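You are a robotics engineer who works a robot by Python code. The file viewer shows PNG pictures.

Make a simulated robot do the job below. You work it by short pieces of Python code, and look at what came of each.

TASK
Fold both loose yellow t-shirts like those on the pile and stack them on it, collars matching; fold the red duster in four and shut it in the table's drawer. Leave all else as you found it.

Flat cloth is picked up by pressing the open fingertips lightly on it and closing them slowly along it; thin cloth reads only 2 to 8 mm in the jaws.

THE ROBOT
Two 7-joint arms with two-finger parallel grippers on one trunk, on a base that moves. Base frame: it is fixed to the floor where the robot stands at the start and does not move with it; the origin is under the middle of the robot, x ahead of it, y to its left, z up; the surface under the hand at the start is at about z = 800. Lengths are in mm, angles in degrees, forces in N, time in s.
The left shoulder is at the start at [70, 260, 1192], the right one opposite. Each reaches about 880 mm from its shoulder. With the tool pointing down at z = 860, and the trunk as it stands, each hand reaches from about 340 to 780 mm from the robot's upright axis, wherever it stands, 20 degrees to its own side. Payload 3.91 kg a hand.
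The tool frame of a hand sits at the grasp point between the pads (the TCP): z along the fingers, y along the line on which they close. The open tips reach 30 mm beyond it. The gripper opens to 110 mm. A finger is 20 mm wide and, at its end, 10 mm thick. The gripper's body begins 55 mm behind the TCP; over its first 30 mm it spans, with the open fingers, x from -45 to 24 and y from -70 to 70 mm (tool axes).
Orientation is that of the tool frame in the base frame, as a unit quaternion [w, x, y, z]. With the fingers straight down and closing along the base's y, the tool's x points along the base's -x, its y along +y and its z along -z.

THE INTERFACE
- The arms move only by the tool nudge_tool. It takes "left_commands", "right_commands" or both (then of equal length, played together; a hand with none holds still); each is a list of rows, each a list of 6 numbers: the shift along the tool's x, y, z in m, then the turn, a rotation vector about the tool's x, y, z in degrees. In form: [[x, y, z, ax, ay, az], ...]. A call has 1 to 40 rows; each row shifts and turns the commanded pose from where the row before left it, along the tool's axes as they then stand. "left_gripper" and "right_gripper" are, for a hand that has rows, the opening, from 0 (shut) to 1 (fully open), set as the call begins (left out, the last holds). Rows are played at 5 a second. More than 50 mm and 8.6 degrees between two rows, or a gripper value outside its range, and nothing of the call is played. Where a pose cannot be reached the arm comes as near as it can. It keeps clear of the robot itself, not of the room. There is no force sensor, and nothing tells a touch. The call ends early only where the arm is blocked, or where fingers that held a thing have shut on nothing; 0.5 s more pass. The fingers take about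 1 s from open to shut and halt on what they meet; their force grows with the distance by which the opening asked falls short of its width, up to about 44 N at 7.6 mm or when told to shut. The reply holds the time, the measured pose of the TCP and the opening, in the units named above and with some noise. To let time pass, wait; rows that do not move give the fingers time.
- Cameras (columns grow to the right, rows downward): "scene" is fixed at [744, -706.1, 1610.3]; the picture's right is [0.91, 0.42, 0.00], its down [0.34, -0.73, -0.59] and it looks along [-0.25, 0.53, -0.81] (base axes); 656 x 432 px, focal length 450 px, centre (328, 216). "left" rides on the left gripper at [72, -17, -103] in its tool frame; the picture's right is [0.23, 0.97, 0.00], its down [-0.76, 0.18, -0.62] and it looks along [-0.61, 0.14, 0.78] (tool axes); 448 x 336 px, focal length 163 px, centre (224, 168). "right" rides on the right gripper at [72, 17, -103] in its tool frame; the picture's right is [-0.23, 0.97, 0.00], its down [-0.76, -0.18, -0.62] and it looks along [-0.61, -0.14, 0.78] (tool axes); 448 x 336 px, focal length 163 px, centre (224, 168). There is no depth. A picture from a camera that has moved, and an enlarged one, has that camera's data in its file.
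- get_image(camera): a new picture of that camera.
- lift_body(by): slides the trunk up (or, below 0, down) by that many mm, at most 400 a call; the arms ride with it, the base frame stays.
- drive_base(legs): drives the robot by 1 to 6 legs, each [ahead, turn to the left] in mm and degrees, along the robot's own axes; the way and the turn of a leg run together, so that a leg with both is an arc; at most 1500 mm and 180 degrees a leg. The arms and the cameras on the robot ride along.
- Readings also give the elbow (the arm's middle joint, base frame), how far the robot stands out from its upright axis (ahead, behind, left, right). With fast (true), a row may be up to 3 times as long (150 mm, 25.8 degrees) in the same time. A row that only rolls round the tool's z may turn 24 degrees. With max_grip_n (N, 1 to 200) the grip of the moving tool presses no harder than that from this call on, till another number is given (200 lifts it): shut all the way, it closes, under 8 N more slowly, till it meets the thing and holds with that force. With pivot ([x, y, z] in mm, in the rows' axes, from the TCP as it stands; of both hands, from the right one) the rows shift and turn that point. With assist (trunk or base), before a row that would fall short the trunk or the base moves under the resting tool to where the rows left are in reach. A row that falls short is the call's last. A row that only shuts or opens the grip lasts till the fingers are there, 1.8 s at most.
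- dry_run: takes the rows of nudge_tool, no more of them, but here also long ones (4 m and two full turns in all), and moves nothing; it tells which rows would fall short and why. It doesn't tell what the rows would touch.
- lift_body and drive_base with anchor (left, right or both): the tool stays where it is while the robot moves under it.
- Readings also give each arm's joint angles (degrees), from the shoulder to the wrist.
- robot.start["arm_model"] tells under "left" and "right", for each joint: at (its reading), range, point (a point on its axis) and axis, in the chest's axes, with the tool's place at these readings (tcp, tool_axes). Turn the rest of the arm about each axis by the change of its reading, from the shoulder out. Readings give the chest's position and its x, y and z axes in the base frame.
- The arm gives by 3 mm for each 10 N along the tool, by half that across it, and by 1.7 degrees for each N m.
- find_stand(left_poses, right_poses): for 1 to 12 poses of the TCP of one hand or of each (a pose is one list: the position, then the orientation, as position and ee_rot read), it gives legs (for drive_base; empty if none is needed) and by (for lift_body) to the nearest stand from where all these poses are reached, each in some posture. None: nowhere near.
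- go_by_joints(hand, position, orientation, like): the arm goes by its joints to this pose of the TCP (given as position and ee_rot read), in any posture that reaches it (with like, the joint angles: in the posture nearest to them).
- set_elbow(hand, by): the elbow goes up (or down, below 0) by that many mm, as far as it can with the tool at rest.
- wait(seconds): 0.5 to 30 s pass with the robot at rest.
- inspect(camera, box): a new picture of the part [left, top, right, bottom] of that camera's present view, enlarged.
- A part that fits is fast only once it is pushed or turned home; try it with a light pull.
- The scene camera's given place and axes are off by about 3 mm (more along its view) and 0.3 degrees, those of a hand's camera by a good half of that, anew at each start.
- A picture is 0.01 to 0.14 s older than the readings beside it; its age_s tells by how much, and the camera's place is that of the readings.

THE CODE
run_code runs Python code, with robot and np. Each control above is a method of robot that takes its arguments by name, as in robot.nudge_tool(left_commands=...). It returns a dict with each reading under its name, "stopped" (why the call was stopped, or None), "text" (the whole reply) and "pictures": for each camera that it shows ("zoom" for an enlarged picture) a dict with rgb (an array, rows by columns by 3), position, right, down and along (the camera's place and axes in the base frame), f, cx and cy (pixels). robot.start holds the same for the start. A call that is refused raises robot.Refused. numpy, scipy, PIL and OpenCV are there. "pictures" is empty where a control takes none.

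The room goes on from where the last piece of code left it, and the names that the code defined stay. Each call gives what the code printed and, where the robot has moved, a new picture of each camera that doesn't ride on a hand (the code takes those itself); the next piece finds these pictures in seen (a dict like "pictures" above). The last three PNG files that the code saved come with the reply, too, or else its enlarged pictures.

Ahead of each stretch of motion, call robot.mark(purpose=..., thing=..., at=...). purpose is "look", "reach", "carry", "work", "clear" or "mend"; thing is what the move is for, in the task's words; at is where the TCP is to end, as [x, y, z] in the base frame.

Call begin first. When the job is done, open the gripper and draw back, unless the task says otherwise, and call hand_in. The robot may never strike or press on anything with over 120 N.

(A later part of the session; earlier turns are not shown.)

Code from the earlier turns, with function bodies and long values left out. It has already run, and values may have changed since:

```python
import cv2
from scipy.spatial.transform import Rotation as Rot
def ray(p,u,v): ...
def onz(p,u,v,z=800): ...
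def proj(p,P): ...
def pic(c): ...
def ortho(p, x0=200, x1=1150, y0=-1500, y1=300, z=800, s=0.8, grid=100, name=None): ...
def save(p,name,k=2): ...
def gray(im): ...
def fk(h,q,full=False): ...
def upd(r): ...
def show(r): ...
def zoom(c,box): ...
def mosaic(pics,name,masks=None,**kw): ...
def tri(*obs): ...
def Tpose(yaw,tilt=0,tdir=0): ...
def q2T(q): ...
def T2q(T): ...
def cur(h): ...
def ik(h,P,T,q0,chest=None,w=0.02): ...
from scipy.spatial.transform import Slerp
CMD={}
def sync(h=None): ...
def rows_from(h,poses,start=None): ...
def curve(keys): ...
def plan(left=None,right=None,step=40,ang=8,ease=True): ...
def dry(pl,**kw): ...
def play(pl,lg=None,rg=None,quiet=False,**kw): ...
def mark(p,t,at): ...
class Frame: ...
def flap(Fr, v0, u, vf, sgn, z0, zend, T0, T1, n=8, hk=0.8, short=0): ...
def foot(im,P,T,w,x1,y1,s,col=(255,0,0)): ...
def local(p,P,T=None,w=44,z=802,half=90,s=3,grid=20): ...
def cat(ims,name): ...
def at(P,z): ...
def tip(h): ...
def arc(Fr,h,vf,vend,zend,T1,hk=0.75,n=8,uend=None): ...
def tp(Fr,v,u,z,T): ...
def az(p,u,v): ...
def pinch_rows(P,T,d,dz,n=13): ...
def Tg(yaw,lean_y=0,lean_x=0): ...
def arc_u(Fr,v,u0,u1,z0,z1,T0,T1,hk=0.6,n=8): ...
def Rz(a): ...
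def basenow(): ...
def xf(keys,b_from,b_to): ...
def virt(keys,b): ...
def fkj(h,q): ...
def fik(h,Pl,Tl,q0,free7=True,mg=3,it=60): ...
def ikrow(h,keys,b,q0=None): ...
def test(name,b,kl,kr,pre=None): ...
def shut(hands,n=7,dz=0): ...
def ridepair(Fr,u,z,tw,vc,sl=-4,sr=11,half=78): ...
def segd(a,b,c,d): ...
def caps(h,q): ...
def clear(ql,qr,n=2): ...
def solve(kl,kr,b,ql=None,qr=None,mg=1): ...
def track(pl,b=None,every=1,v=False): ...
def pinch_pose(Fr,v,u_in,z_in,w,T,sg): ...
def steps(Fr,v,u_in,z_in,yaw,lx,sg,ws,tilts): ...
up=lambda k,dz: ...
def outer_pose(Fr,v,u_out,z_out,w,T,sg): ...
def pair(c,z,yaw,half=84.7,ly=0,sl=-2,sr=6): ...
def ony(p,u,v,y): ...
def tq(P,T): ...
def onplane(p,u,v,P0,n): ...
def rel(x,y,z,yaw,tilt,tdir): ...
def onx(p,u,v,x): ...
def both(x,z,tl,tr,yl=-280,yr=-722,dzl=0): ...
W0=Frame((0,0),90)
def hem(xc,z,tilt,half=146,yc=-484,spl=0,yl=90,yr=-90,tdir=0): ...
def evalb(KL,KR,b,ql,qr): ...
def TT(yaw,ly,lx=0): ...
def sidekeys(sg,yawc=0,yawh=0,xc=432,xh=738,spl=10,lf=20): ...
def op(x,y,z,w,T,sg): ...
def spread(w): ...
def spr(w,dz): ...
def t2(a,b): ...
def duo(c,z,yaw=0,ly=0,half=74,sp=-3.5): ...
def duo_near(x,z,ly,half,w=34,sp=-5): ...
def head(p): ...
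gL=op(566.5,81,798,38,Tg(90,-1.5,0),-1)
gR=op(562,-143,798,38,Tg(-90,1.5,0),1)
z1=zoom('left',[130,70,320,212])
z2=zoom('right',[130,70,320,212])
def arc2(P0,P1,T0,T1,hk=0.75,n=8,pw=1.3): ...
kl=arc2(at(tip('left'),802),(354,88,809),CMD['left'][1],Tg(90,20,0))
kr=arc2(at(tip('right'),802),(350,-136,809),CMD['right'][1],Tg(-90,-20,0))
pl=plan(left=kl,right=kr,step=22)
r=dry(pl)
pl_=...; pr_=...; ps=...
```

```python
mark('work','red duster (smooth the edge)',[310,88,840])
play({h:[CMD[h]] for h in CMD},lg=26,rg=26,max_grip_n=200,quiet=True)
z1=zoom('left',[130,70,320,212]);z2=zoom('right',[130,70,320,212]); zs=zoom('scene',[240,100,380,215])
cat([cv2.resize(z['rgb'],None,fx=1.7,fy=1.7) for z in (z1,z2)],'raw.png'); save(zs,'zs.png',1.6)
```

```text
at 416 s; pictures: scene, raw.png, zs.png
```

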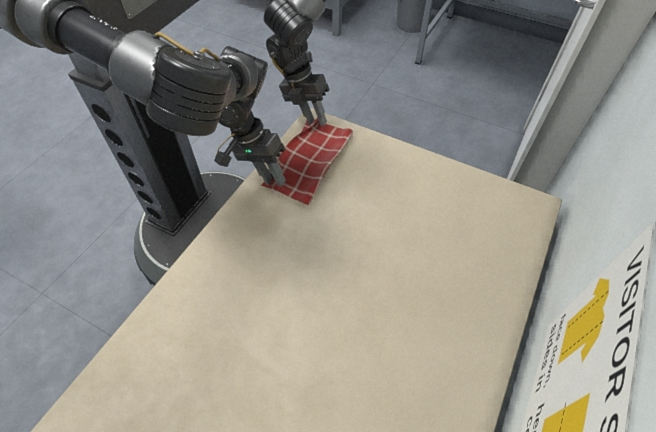

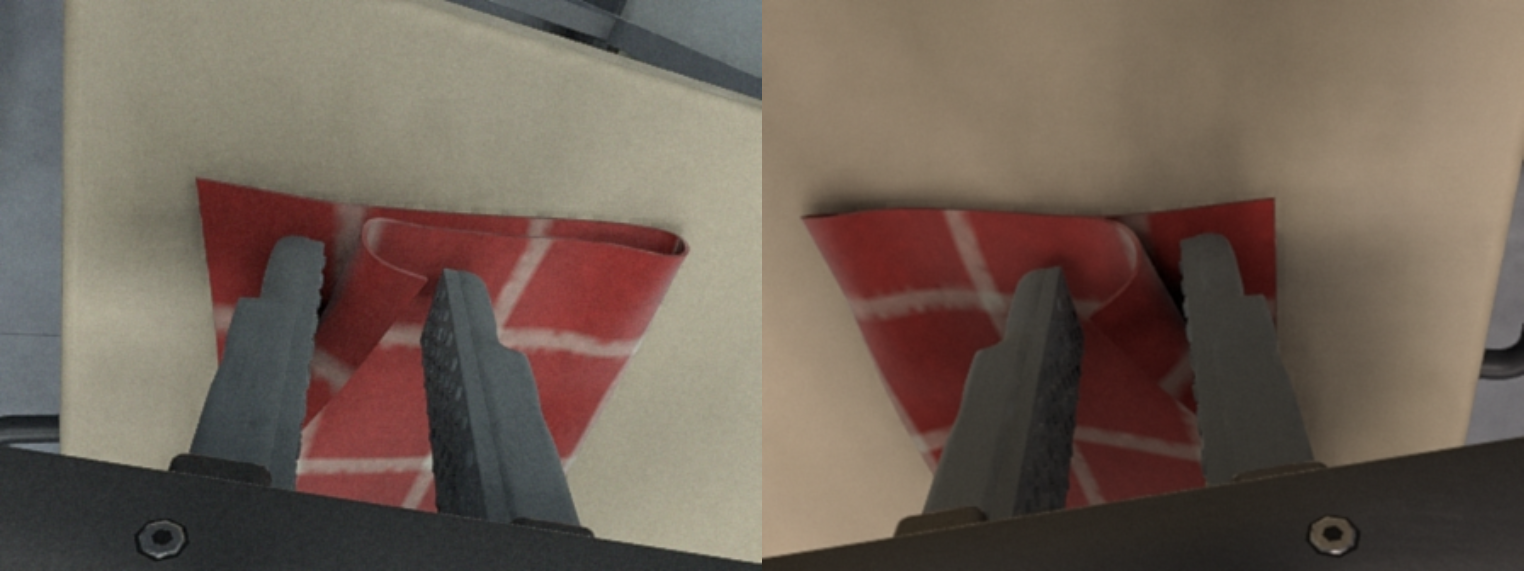

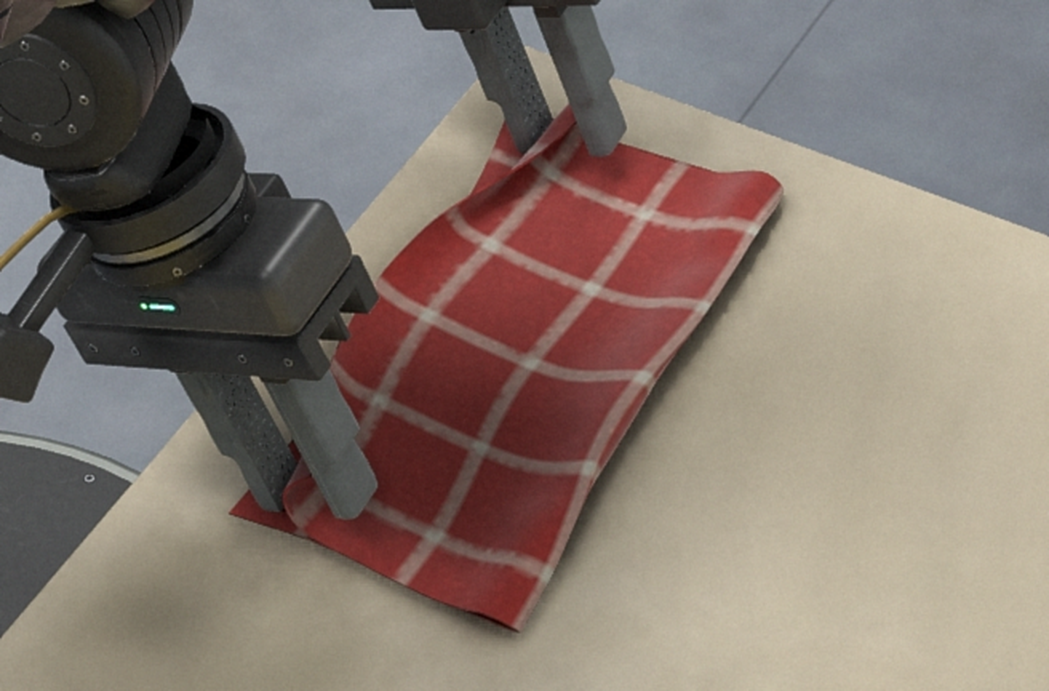

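```python
kl=[op(350,88,808,26,Tg(90,10,0),-1),op(328,88,806,26,Tg(90,2,0),-1),op(305,88,806,26,Tg(90,0,0),-1),tq((290,95,835),Tg(90,0,0)),tq((320,140,880),Tg(90,0,0)),tq((350,200,900),Tg(90,0,0))]
kr=[op(347,-136,808,26,Tg(-90,-10,0),1),op(327,-136,806,26,Tg(-90,-2,0),1),op(305,-136,806,26,Tg(-90,0,0),1),tq((292,-138,835),Tg(-84,0,0)),tq((335,-142,868),Tg(-45,0,0)),tq((385,-143,858),Tg(0,-2,0))]
pl=plan(left=kl,right=kr,step=22); r=dry(pl); m=track(pl,every=3)
if 'short' not in r['text'] and m>15:
    play(pl)
    ps=pic('scene'); pl_=pic('left'); pr_=pic('right')
    cat([cv2.resize(z['rgb'],None,fx=1.7,fy=1.7) for z in (pl_,pr_)],'raw.png')
    mosaic([ps,pl_,pr_],'m.png',x0=250,x1=520,y0=-220,y1=160,z=802,s=1.4,grid=50)
```

```text
dry 17 rows: every row is in reach
clearance [95, 110, 128, 159, 183, 217]
t 419.4 rows 17
  left [349.5 200.2 929.8] err [-0.5  0.2 -0.2] rot 0.3 w 25.7 q [100, 32, -118, 124, -66, -6, 91] el [340.0, 414.0, 1294.0]
  right [ 385.4 -144.   888.4] err [0.4 0.  0.4] rot 0.3 w 25.7 q [96, 14, -122, 105, -57, -2, -3] el [349.0, -351.0, 1276.0]
  chest [-79.8, -8.7, 1252.6]
at 419 s; pictures: scene, raw.png, m.png
```

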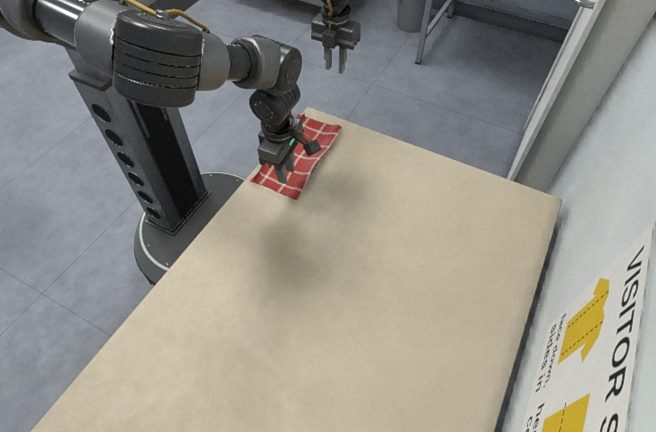

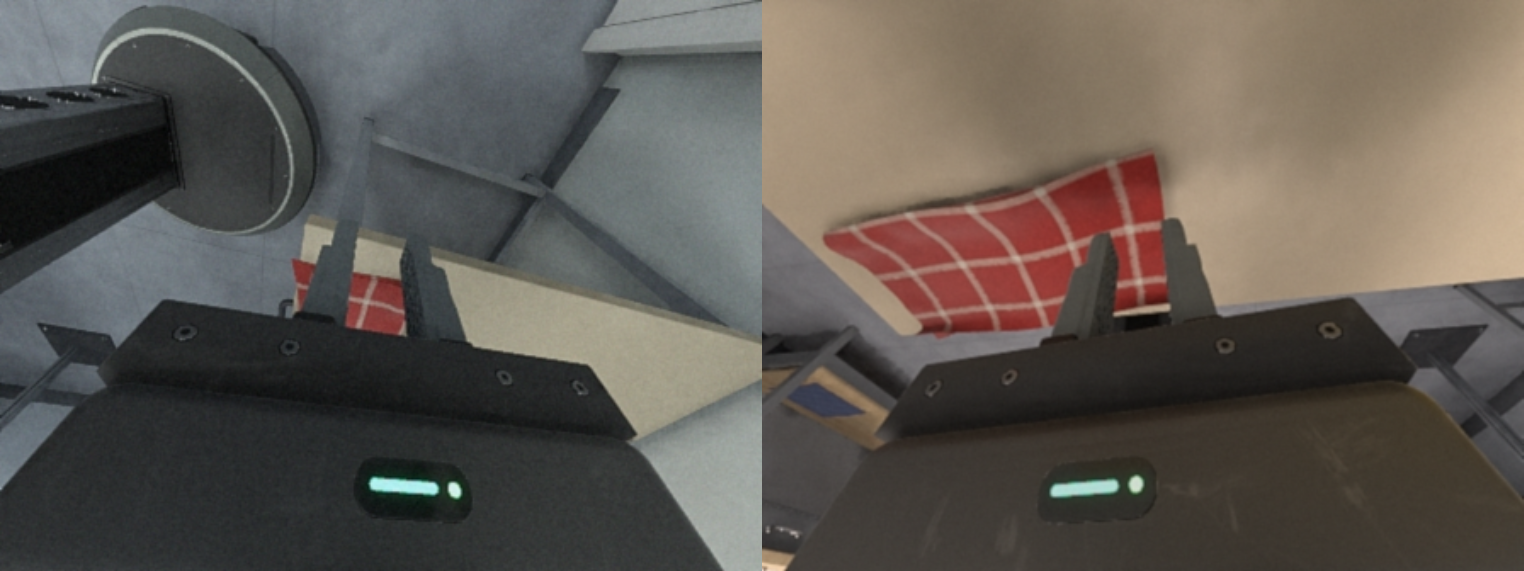

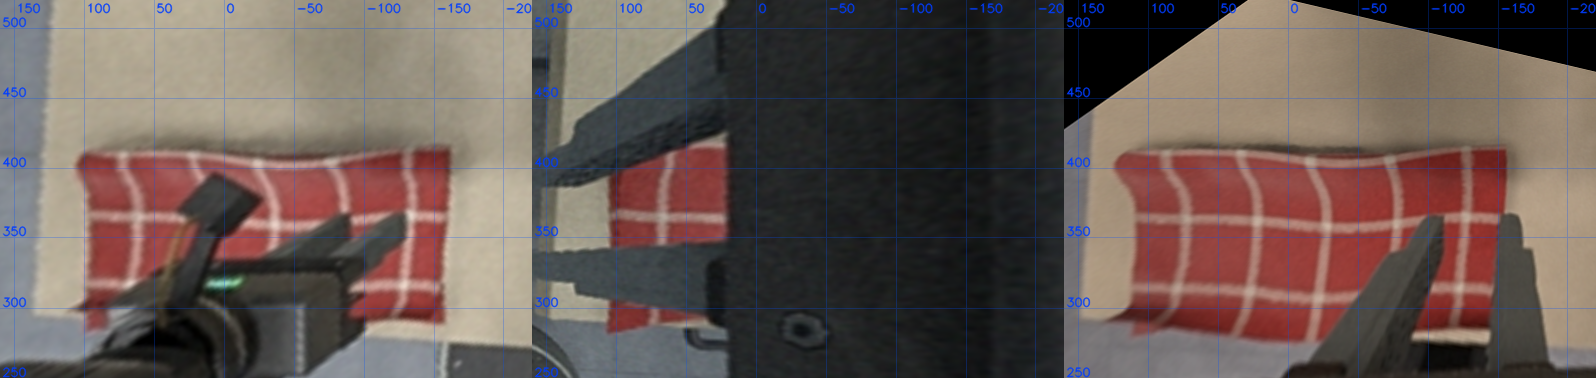

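```python
zs=zoom('scene',[240,100,360,205]); save(zs,'zs.png',1.6)
zr=zoom('right',[25,80,265,210]); save(zr,'zr.png',2.6)
zl=zoom('left',[150,115,270,205]); save(zl,'zl.png',2)
```

```text
at 419 s; pictures: zs.png, zr.png, zl.png
```

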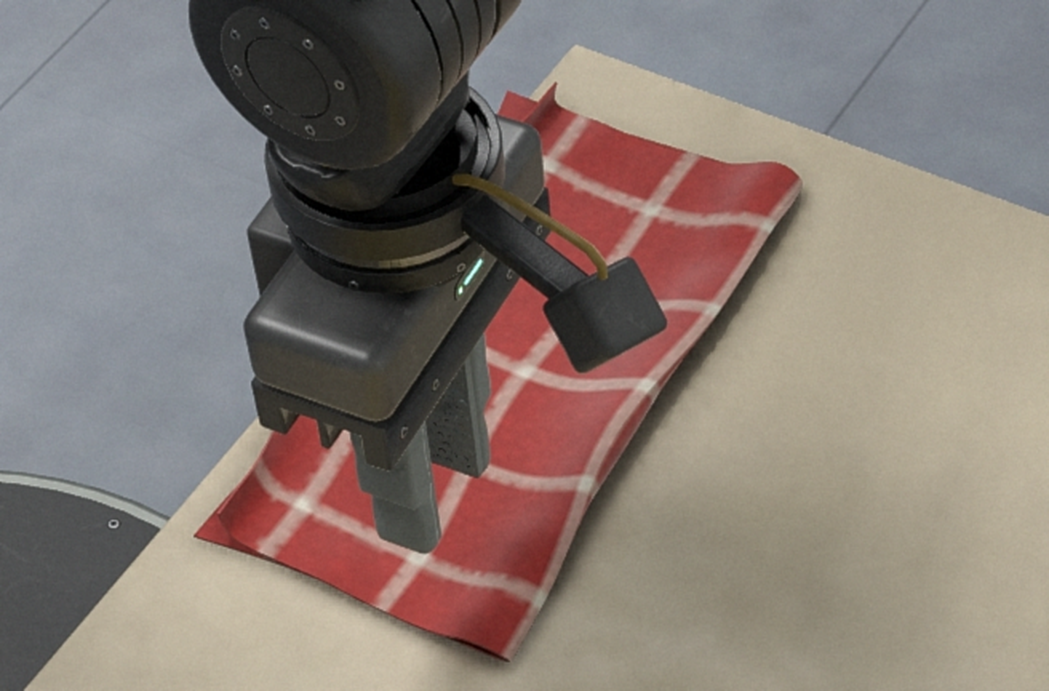

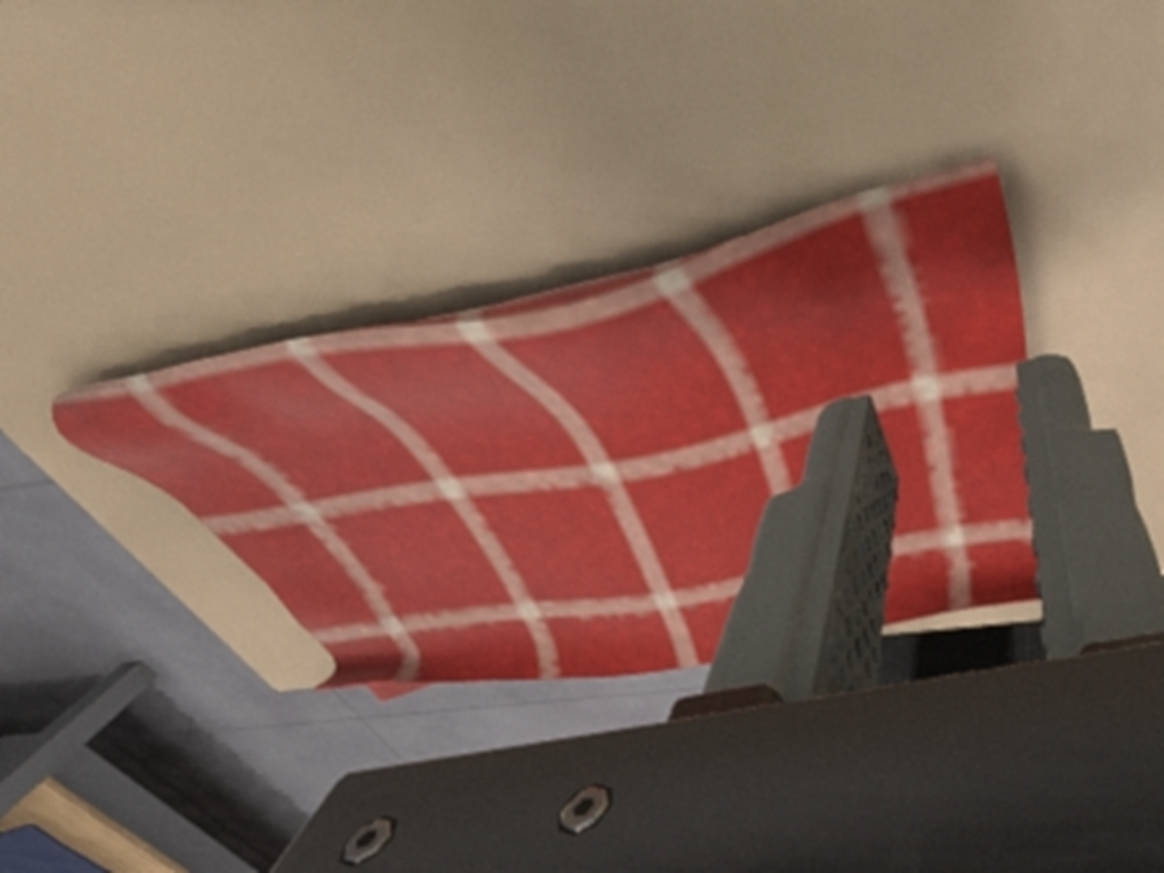

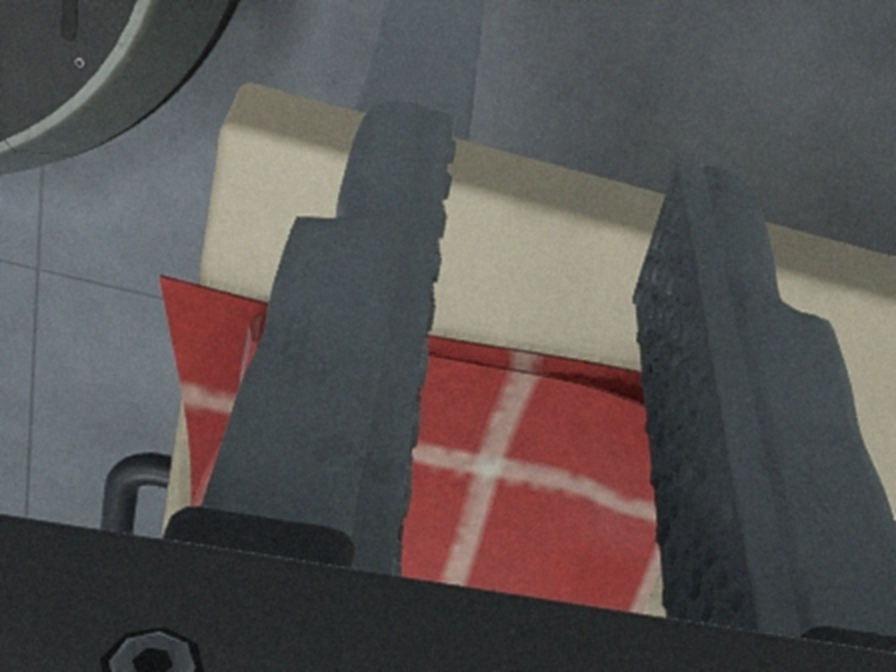

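```python
gR=op(352,-157,798,40,Tg(0,-2.5,0),-1)
cat([local(pr_,gR[0],gR[1],40,z=801,half=80,s=4)],'loc.png')
kl=[tq((352,235,900),Tg(50,0,0)),tq((352,270,895),Tg(10,0,0))]
kr=[up(gR,20),gR]
pl=plan(left=kl,right=kr,step=18,ang=8.4); r=dry(pl)
if 'short' not in r['text']:
    mark('reach','red duster',gR[0])
    play(pl,lg=44,rg=40)
    mark('work','red duster (second fold)',gR[0])
    shut(['right'],7)
    ps=pic('scene'); pl_=pic('left'); pr_=pic('right')
    zr=zoom('right',[60,60,340,220]); save(zr,'zr.png',2.4)
    mosaic([ps,pl_,pr_],'m.png',x0=250,x1=520,y0=-220,y1=160,z=802,s=1.4,grid=50)
    print(tip('right'))
```

```text
dry 11 rows: every row is in reach
t 422.1 rows 11
  left [350.6 269.8 924.7] err [-1.4 -0.2 -0.3] rot 0.4 w 43.5 q [102, 43, -124, 124, -63, -6, 0] el [304.0, 473.0, 1298.0]
  right [ 352.4 -138.4  831.3] err [ 0.4 -0.1  2. ] rot 0.3 w 39.7 q [89, 12, -125, 106, -54, -10, -2] el [351.0, -342.0, 1230.0]
  chest [-80.3, -8.5, 1252.4]
t 424.9 rows 1
  right [ 352.6 -137.8  831.9] err [0.6 0.5 2.6] rot 0.1 w 5.1 q [89, 12, -125, 106, -54, -10, -2] el [351.0, -343.0, 1230.0]
  chest [-80.4, -8.7, 1252.3]
[ 352.         -137.01903557  799.30858162]
at 425 s; pictures: scene, loc.png, zr.png, m.png
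```

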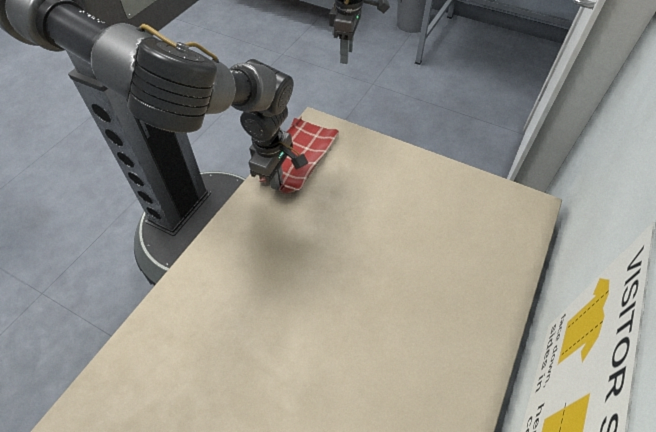

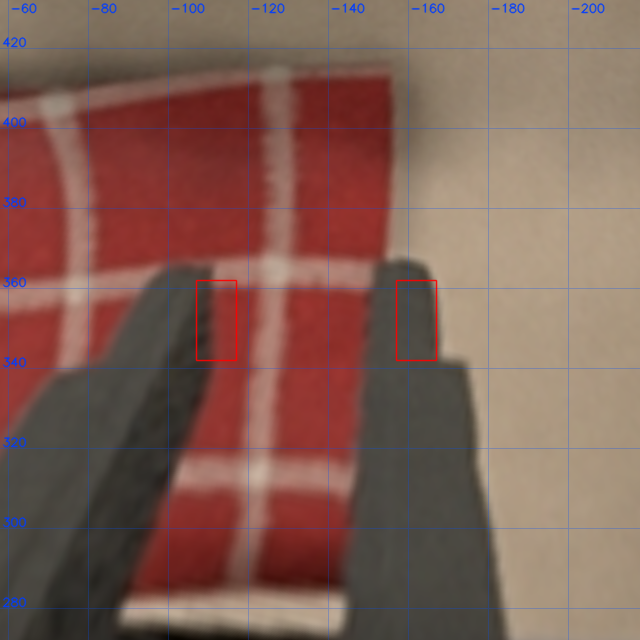

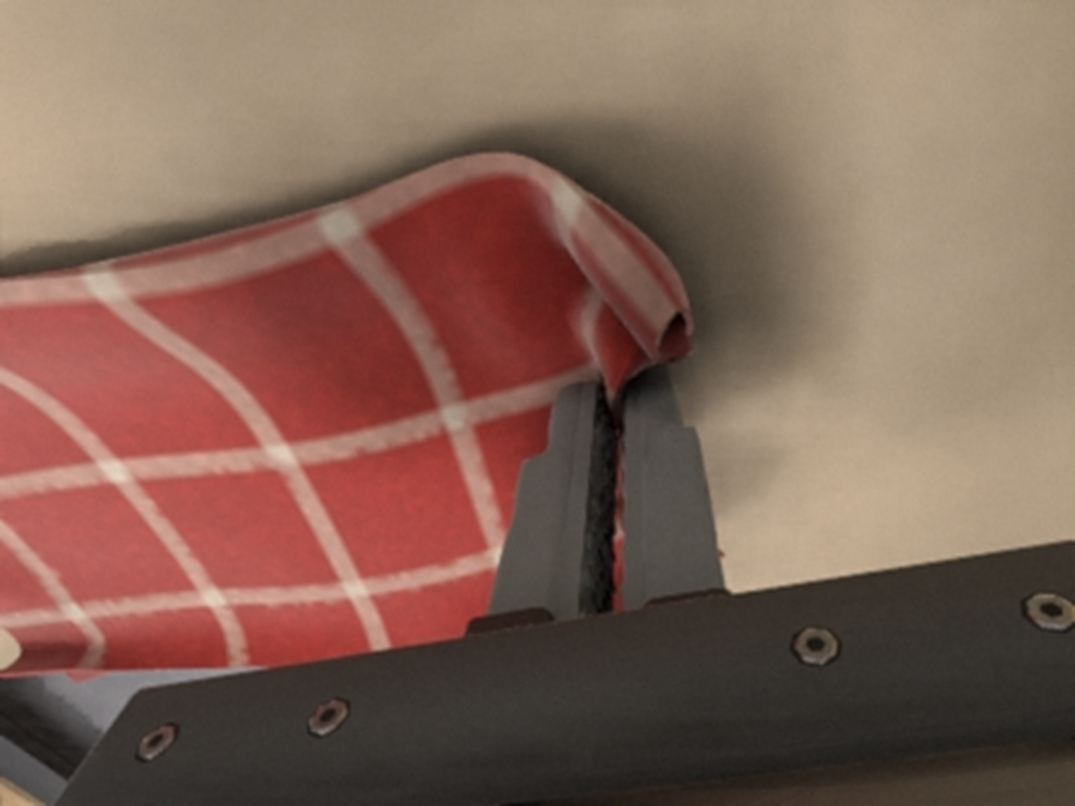

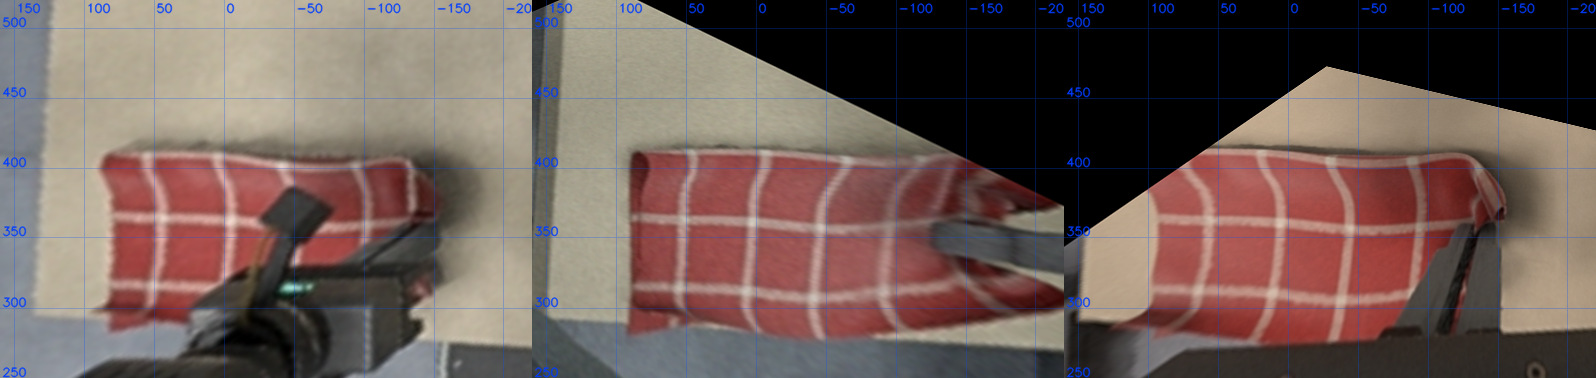

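```python
kr=arc2(at(tip('right'),802),(350,52,812),CMD['right'][1],Tg(0,-3,0),hk=0.8)
pl=plan(right=kr,step=20); r=dry(pl); m=track(pl,every=3)
if 'short' not in r['text'] and m>15:
    mark('work','red duster (second fold)',kr[-1][0])
    play(pl,rg=0,max_grip_n=15)
    ps=pic('scene'); pl_=pic('left'); pr_=pic('right')
    zs=zoom('scene',[250,90,370,195]); zr=zoom('right',[120,60,360,220]); zl=zoom('left',[260,60,448,220])
    cat([cv2.resize(z['rgb'],(600,450)) for z in (zs,zr,zl)],'raw.png')
    mosaic([ps,pl_,pr_],'m.png',x0=250,x1=520,y0=-220,y1=160,z=802,s=1.4,grid=50)
```

```text
dry 15 rows: every row is in reach
clearance [260, 222, 170, 115, 83]
t 428.3 rows 15
  right [350.   50.4 842.1] err [ 0.  -0.   0.1] rot 0.3 w 3.0 q [88, -14, -120, 84, -58, 0, 7] el [342.0, -167.0, 1224.0]
  chest [-79.8, -8.6, 1253.4]
at 428 s; pictures: scene, raw.png, m.png
```

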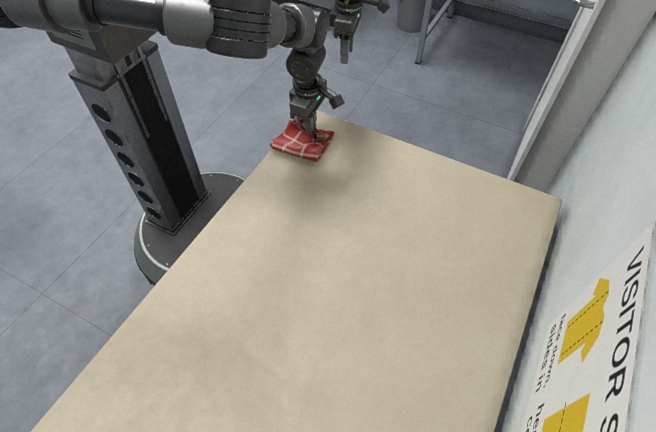

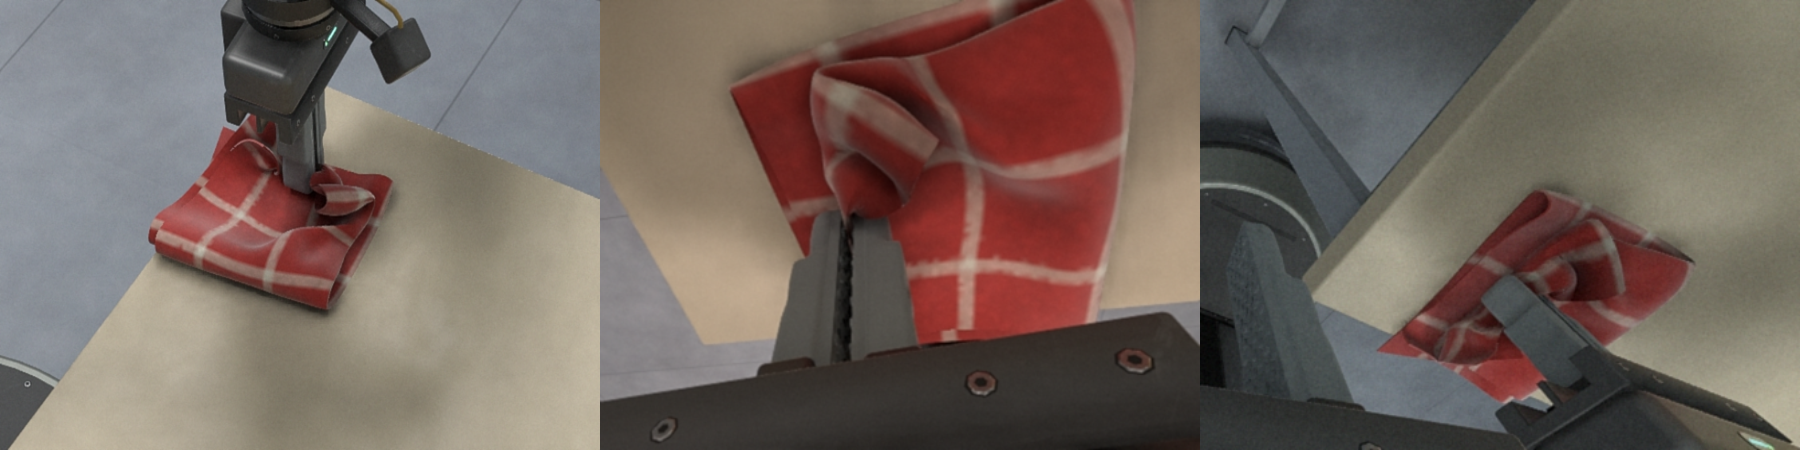

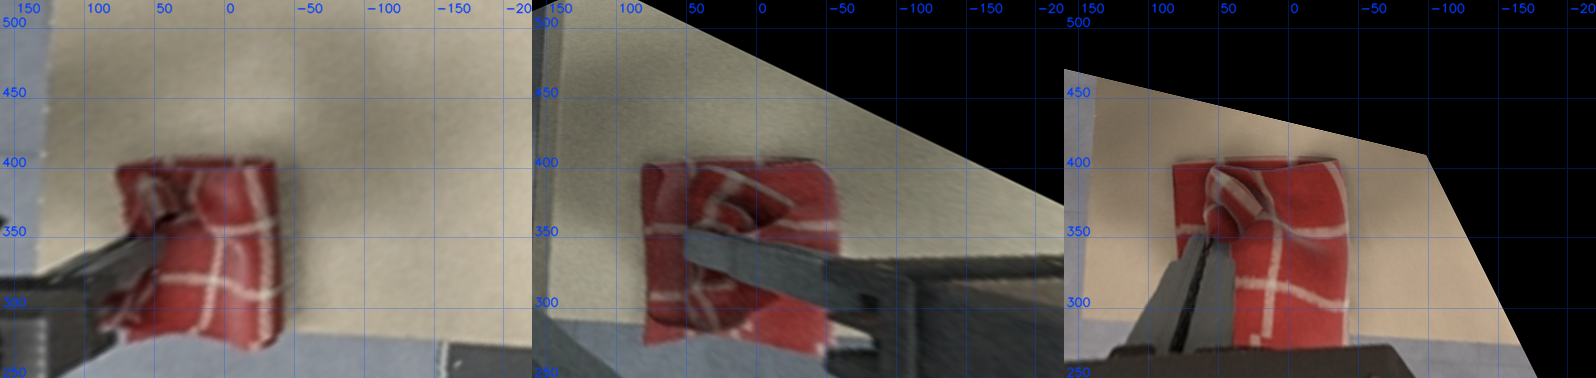

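```python
mark('work','red duster (smooth the edge)',CMD['right'][0])
play({'right':[tq((350,48,812),Tg(0,-3,0))]},rg=40,max_grip_n=200,quiet=True)
zs=zoom('scene',[255,100,355,180]); zr=zoom('right',[120,60,360,220]); zl=zoom('left',[300,100,448,220])
cat([cv2.resize(z['rgb'],(600,450)) for z in (zs,zr,zl)],'raw.png')
```

```text
at 429 s; pictures: scene, raw.png
```

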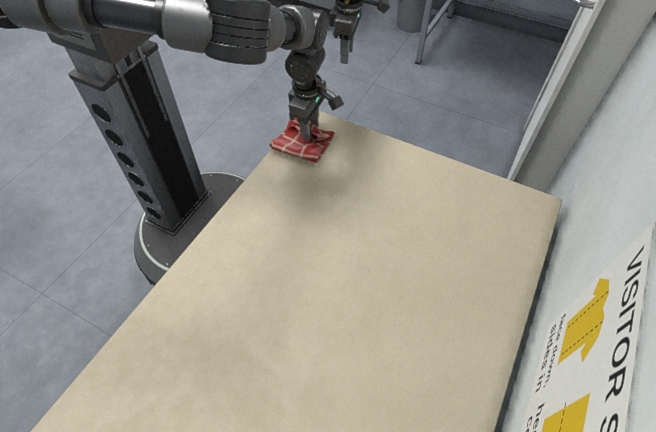

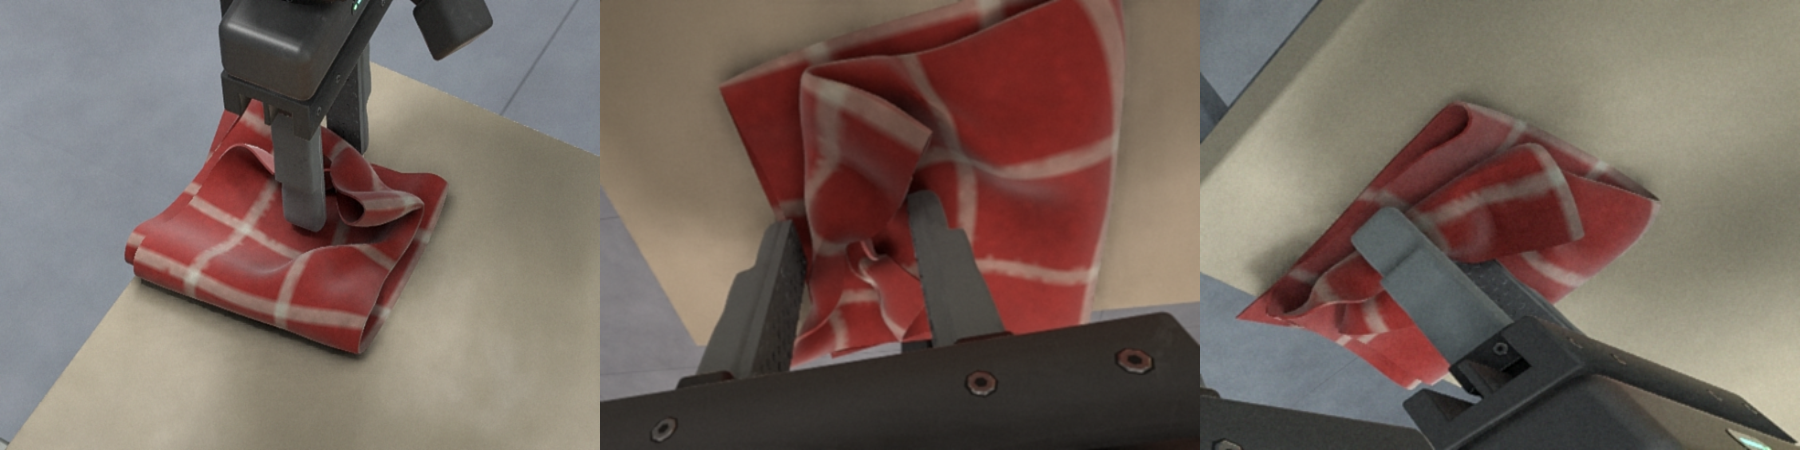

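```python
def spd(w,dz,x=357,y=-4,z=802.5):
    ln=np.degrees(np.arcsin(dz/(w+10))); return op(x,y,z,w,Tg(0,-ln,0),-1)
kr=[tq((350,46,838),Tg(0,-3,0)),tq((353,22,848),Tg(0,-4,0)),up(spd(14,3),26),spd(14,3)]
pl=plan(right=kr,step=18); r=dry(pl)
if 'short' not in r['text']:
    play({'right':pl['right'][:3]},quiet=True)
    play({'right':pl['right'][3:]},rg=14)
    zr0=zoom('right',[120,60,360,220])
    sw=[spd(w,d) for w,d in ((38,3),(60,3),(82,2.6),(98,2.2),(100,2.2))]
    play({'right':sw},rg=100,max_grip_n=200)
    zs=zoom('scene',[255,100,355,180]); zr=zoom('right',[90,40,360,220]); zl=zoom('left',[300,100,448,220])
    cat([cv2.resize(z['rgb'],(600,450)) for z in (zs,zr,zl)],'raw.png'); save(zr0,'zr0.png',1.5)
```

```text
dry 8 rows: every row is in reach
t 432.0 rows 5
  right [357.5  -0.9 835. ] err [ 0.5 -0.1  0.6] rot 0.2 w 14.0 q [86, -3, -118, 92, -55, -5, 2] el [355.0, -239.0, 1211.0]
  chest [-80.3, -8.9, 1252.6]
t 433.2 rows 5
  right [357.1  44.8 834.3] err [ 0.1 -0.6  0.6] rot 0.4 w 99.9 q [86, -15, -120, 81, -60, 0, 5] el [341.0, -165.0, 1214.0]
  chest [-80.1, -8.2, 1253.3]
at 433 s; pictures: scene, raw.png, zr0.png
```

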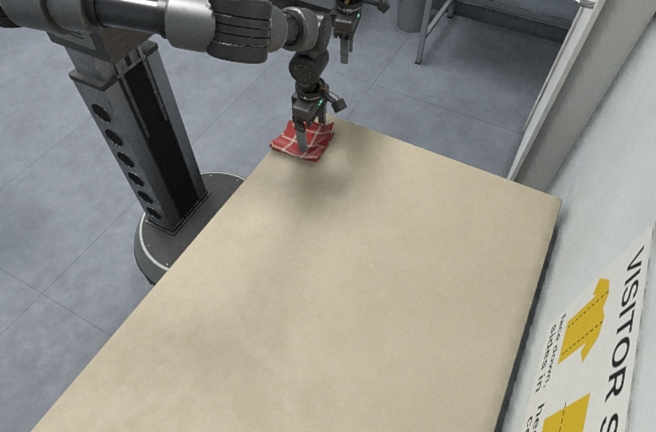

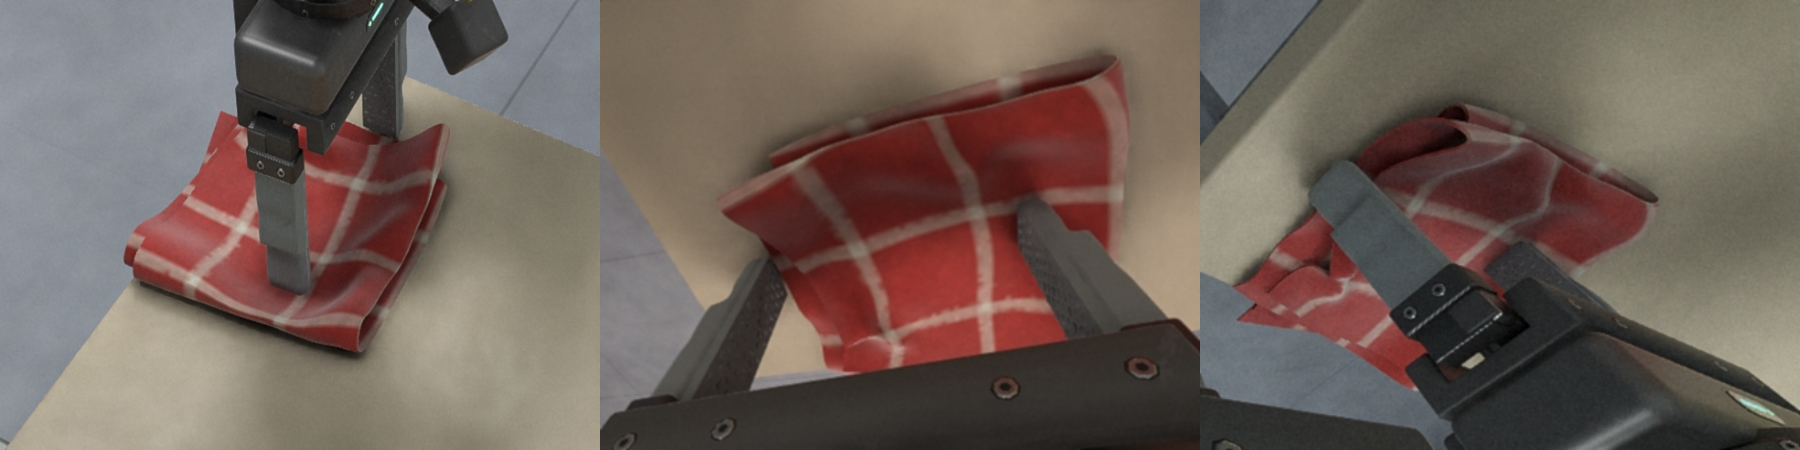

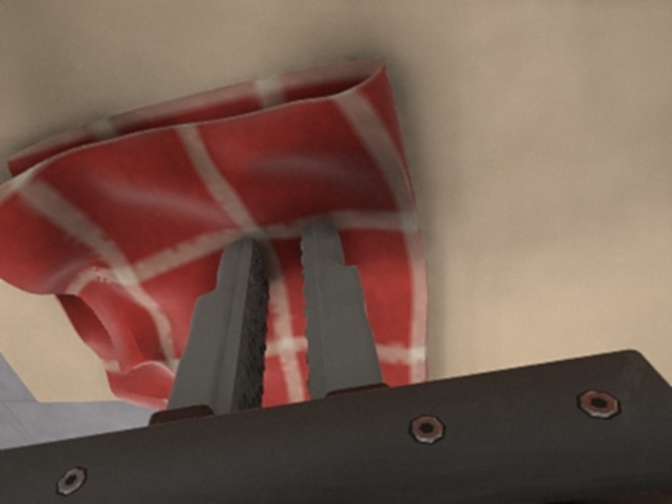

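```python
gR=op(343,-45,798,36,Tg(0,-5,0),-1)
kr=[up(CMD['right'],28),tq((350,15,850),Tg(0,-3,0)),up(gR,42)]
pl=plan(right=kr,step=22); r=dry(pl)
if 'short' not in r['text']:
    mark('reach','red duster, folded',gR[0])
    play({'right':pl['right'][:2]},quiet=True)
    play({'right':pl['right'][2:]},rg=36)
    ps=pic('scene'); pr_=pic('right')
    zs=zoom('scene',[255,100,355,180])
    cat([local(pr_,gR[0]+[0,40,0],None,36,z=805,half=100,s=3),local(pr_,gR[0],gR[1],36,z=808,half=100,s=3),cv2.resize(zs['rgb'],(800,600))],'loc.png')
```

```text
dry 7 rows: every row is in reach
t 435.6 rows 5
  right [342.9 -29.2 871.9] err [-0.1  0.5 -0.4] rot 0.3 w 35.9 q [90, 0, -116, 102, -60, -6, 8] el [358.0, -262.0, 1241.0]
  chest [-79.7, -8.3, 1253.3]
at 436 s; pictures: scene, loc.png
```

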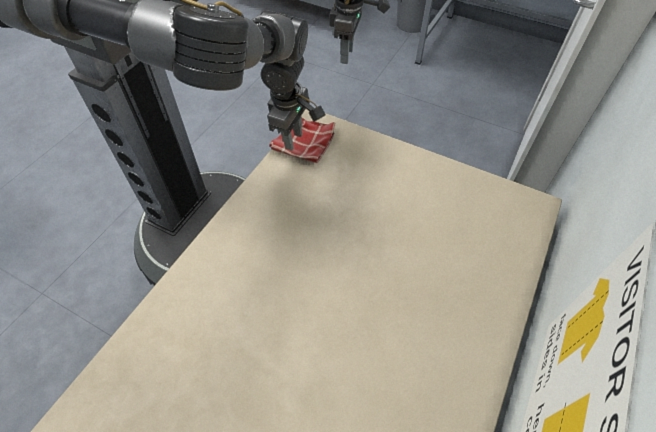

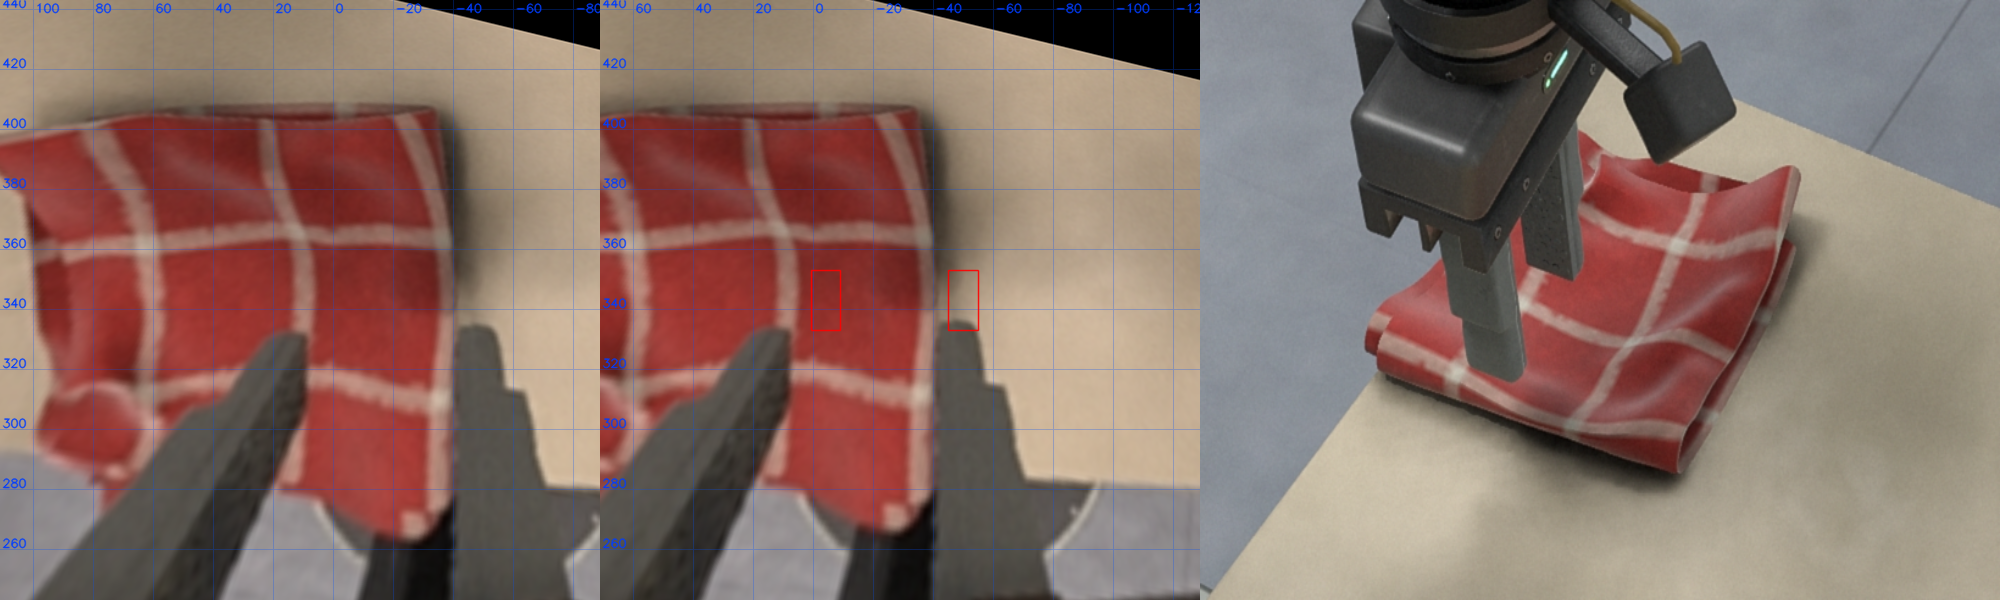

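```python
gR=op(343,-44,798,36,Tg(0,-5,0),-1)
pl=plan(right=[up(gR,15),gR],step=16); play(pl,quiet=True)
shut(['right'],7)
zr=zoom('right',[90,40,360,220]); zs=zoom('scene',[255,100,355,180]); zl=zoom('left',[300,100,448,220])
cat([cv2.resize(z['rgb'],(600,450)) for z in (zs,zr,zl)],'raw.png')
AX=np.array([np.cos(np.radians(-3.5)),np.sin(np.radians(-3.5)),0]); HB=np.array([253.6,-75,713.5])
def hpose(pull,th,back=0,deep=14):
    T=Tpose(86.5,th,-3.5); return (HB-AX*pull-(30-deep+back)*T[:,2],T)
for cz in (1252,1170):
    bD=np.array([-330,4,cz,-3.5]); print(cz)
    ikrow('left',[hpose(0,50,60),hpose(0,50),hpose(120,42),hpose(230,32)],bD,[85,0,-125,80,-60,-20,90])
    ikrow('right',[tq((165,-110,900),Tg(-3.5,0,5)),tq((165,-140,790),Tg(-3.5,0,5)),tq((160,-240,675),Tg(-3.5,0,5))],bD,[85,10,-125,100,-60,-10,0])
```

```text
t 439.0 rows 1
  right [343.5 -28.4 832.6] err [0.5 0.3 2.3] rot 0.2 w 12.4 q [86, -1, -119, 98, -56, -8, 4] el [356.0, -257.0, 1212.0]
  chest [-80.5, -8.7, 1252.3]
1252
    left [195. -71. 762.] rel [ 529.  -43. -490.] [71, -18, -135, 72, -56, -55, 100] 0.2 el [ 395.  118. -134.]
    left [241. -74. 724.] rel [ 575.  -43. -528.] [67, -20, -142, 57, -40, -47, 87] 0.2 el [ 382.  113. -158.]
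    left [123. -67. 725.] rel [ 457.  -43. -527.] [64, -17, -130, 76, -61, -57, 102] 0.4 el [ 382.  125. -169.]
    left [ 16. -60. 727.] rel [ 349.  -43. -525.] [60, -20, -127, 87, -81, -55, 123] 0.9 el [ 362.  108. -188.]
    right [ 162. -110.  930.] rel [ 498.  -84. -322.] [98, 9, -116, 102, -63, -1, 1] 0.3 el [ 445. -293.   45.]
    right [ 162. -140.  820.] rel [ 500. -114. -432.] [87, 10, -123, 93, -55, -9, -7] 0.1 el [ 445. -304.  -35.]
    right [ 157. -240.  705.] rel [ 501. -214. -547.] [75, 19, -130, 82, -41, -12, -25] 0.5 el [ 419. -362. -110.]
1170
    left [195. -71. 762.] rel [ 529.  -43. -408.] [81, -18, -128, 84, -72, -53, 114] 0.2 el [414. 117. -73.]
    left [241. -74. 724.] rel [ 575.  -43. -446.] [78, -17, -133, 72, -54, -49, 97] 0.0 el [412. 125. -93.]
    left [123. -67. 725.] rel [ 457.  -43. -445.] [73, -18, -124, 89, -81, -53, 120] 0.4 el [ 402.  116. -114.]
    left [ 16. -60. 727.] rel [ 349.  -43. -443.] [75, -20, -125, 105, -81, -44, 132] 22.3 el [ 401.  107. -103.]
    right [ 162. -110.  930.] rel [ 498.  -84. -240.] [107, 10, -111, 105, -67, 6, 4] 0.3 el [ 432. -302.  105.]
    right [ 162. -140.  820.] rel [ 500. -114. -350.] [96, 12, -119, 102, -61, -4, -1] 0.1 el [ 444. -317.   26.]
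    right [ 157. -240.  705.] rel [ 501. -214. -465.] [84, 23, -127, 95, -49, -12, -19] 0.4 el [ 424. -387.  -51.]
at 439 s; pictures: scene, raw.png
```

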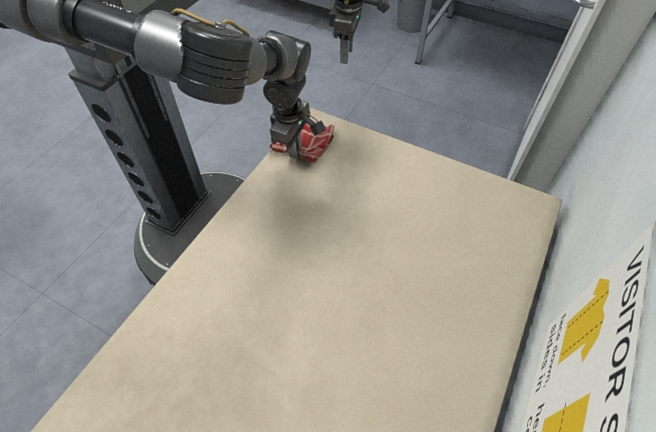

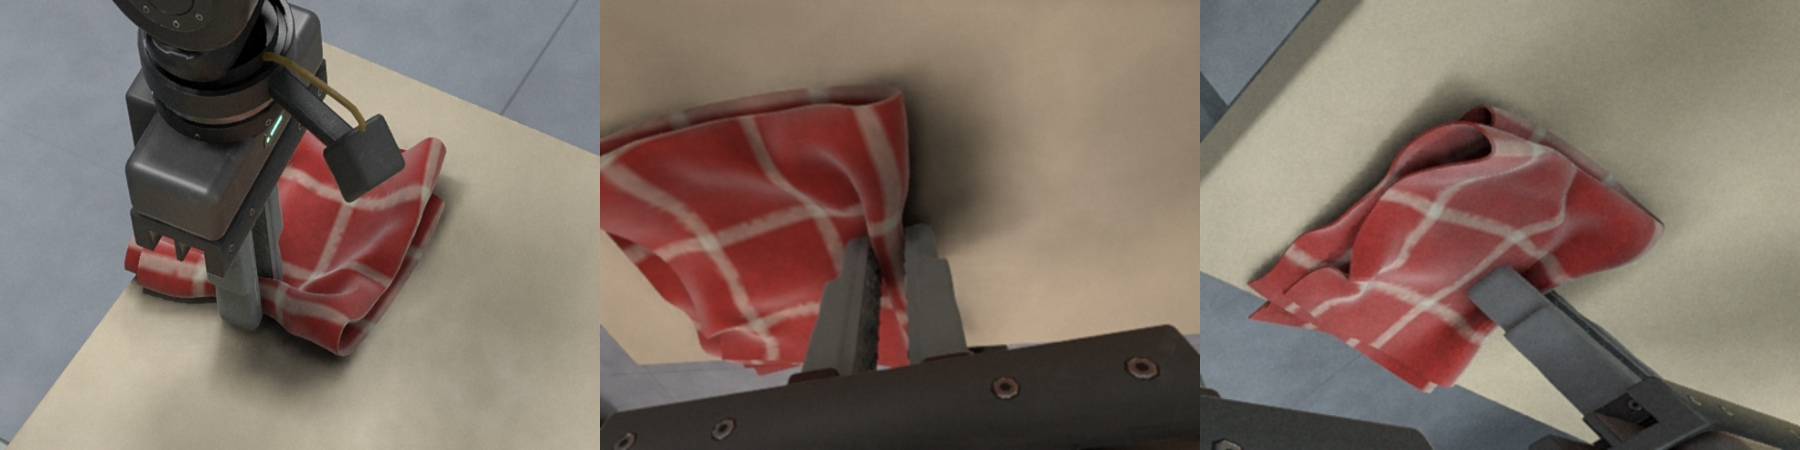

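```python
b=basenow()
def after(b,legs):
    x,y,h=b[0],b[1],np.radians(b[3])
    for d,t in legs:
        t=np.radians(t)
        if abs(t)<1e-6: x+=d*np.cos(h); y+=d*np.sin(h)
        else: x+=d/t*(np.sin(h+t)-np.sin(h)); y-=d/t*(np.cos(h+t)-np.cos(h))
        h+=t
    return np.array([x,y,b[2],np.degrees(h)])
for legs in ([[-255,-10]],[[-265,-15]]):
    bD=after(b,legs); print(legs,bD)
    park=tq((175,-235,975),Tg(-3.5,0,3))
    KL=[hpose(0,48,70),hpose(0,48),hpose(120,42),hpose(230,32),hpose(230,32),hpose(230,32),hpose(230,32)]
    KR=[park,park,park,park,tq((165,-115,900),Tg(-3.5,0,5)),tq((165,-120,780),Tg(-3.5,0,5)),tq((160,-210,675),Tg(-3.5,0,5))]
    ql=[85,0,-125,80,-60,-20,90]; qr=[85,10,-125,100,-60,-10,0]
    for kl,kr in zip(KL,KR):
        ql,qr,el,er=solve(kl,kr,bD,ql,qr,mg=3); print('  ',el,er,clear(ql,qr,1)[0],ql.round().astype(int).tolist(),qr.round().astype(int).tolist())
```

```text
[[-255, -10]] [-333.01165492   24.43558631 1252.3         -12.47586515]
   0.1 0.1 (93, 'fore', 'body') [73, -13, -132, 78, -68, -55, 114] [108, 16, -118, 96, -65, 12, -20]
   0.1 0.1 (109, 'fore', 'body') [69, -14, -139, 63, -47, -48, 96] [108, 16, -118, 96, -65, 12, -20]
   0.1 0.1 (135, 'fore', 'body') [64, -13, -129, 78, -70, -59, 114] [108, 16, -118, 96, -65, 12, -20]
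   3.0 0.1 (159, 'fore', 'body') [64, -20, -133, 90, -81, -50, 136] [108, 16, -118, 96, -65, 12, -20]
   3.0 0.3 (72, 'fore', 'body') [64, -20, -133, 90, -81, -50, 136] [99, 1, -117, 93, -62, 3, -8]
   3.0 0.2 (77, 'fore', 'wrist') [64, -20, -133, 90, -81, -50, 136] [86, -1, -124, 81, -54, -4, -15]
   3.0 0.4 (91, 'body', 'body') [64, -20, -133, 90, -81, -50, 136] [75, 6, -132, 71, -42, -5, -29]
[[-265, -15]] [-340.74871152   37.07584429 1252.3         -17.47586515]
   0.1 0.2 (92, 'fore', 'body') [73, -10, -132, 79, -70, -55, 118] [107, 10, -118, 88, -64, 15, -26]
   0.1 0.2 (106, 'fore', 'body') [70, -10, -138, 64, -49, -49, 100] [107, 10, -118, 88, -64, 15, -26]
   0.1 0.2 (133, 'fore', 'body') [64, -10, -128, 79, -73, -58, 119] [107, 10, -118, 88, -64, 15, -26]
   0.3 0.2 (149, 'fore', 'body') [66, -20, -135, 91, -81, -46, 142] [107, 10, -118, 88, -64, 15, -26]
   0.3 0.3 (66, 'upper', 'wrist') [66, -20, -135, 91, -81, -46, 142] [98, -4, -117, 85, -62, 6, -14]
   0.3 0.3 (63, 'fore', 'fore') [66, -20, -135, 91, -81, -46, 142] [85, -7, -125, 73, -54, 0, -21]
   0.3 0.1 (93, 'body', 'body') [66, -20, -135, 91, -81, -46, 142] [75, -1, -133, 61, -43, 0, -34]
at 439 s; pictures: none, as the robot has not moved
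```

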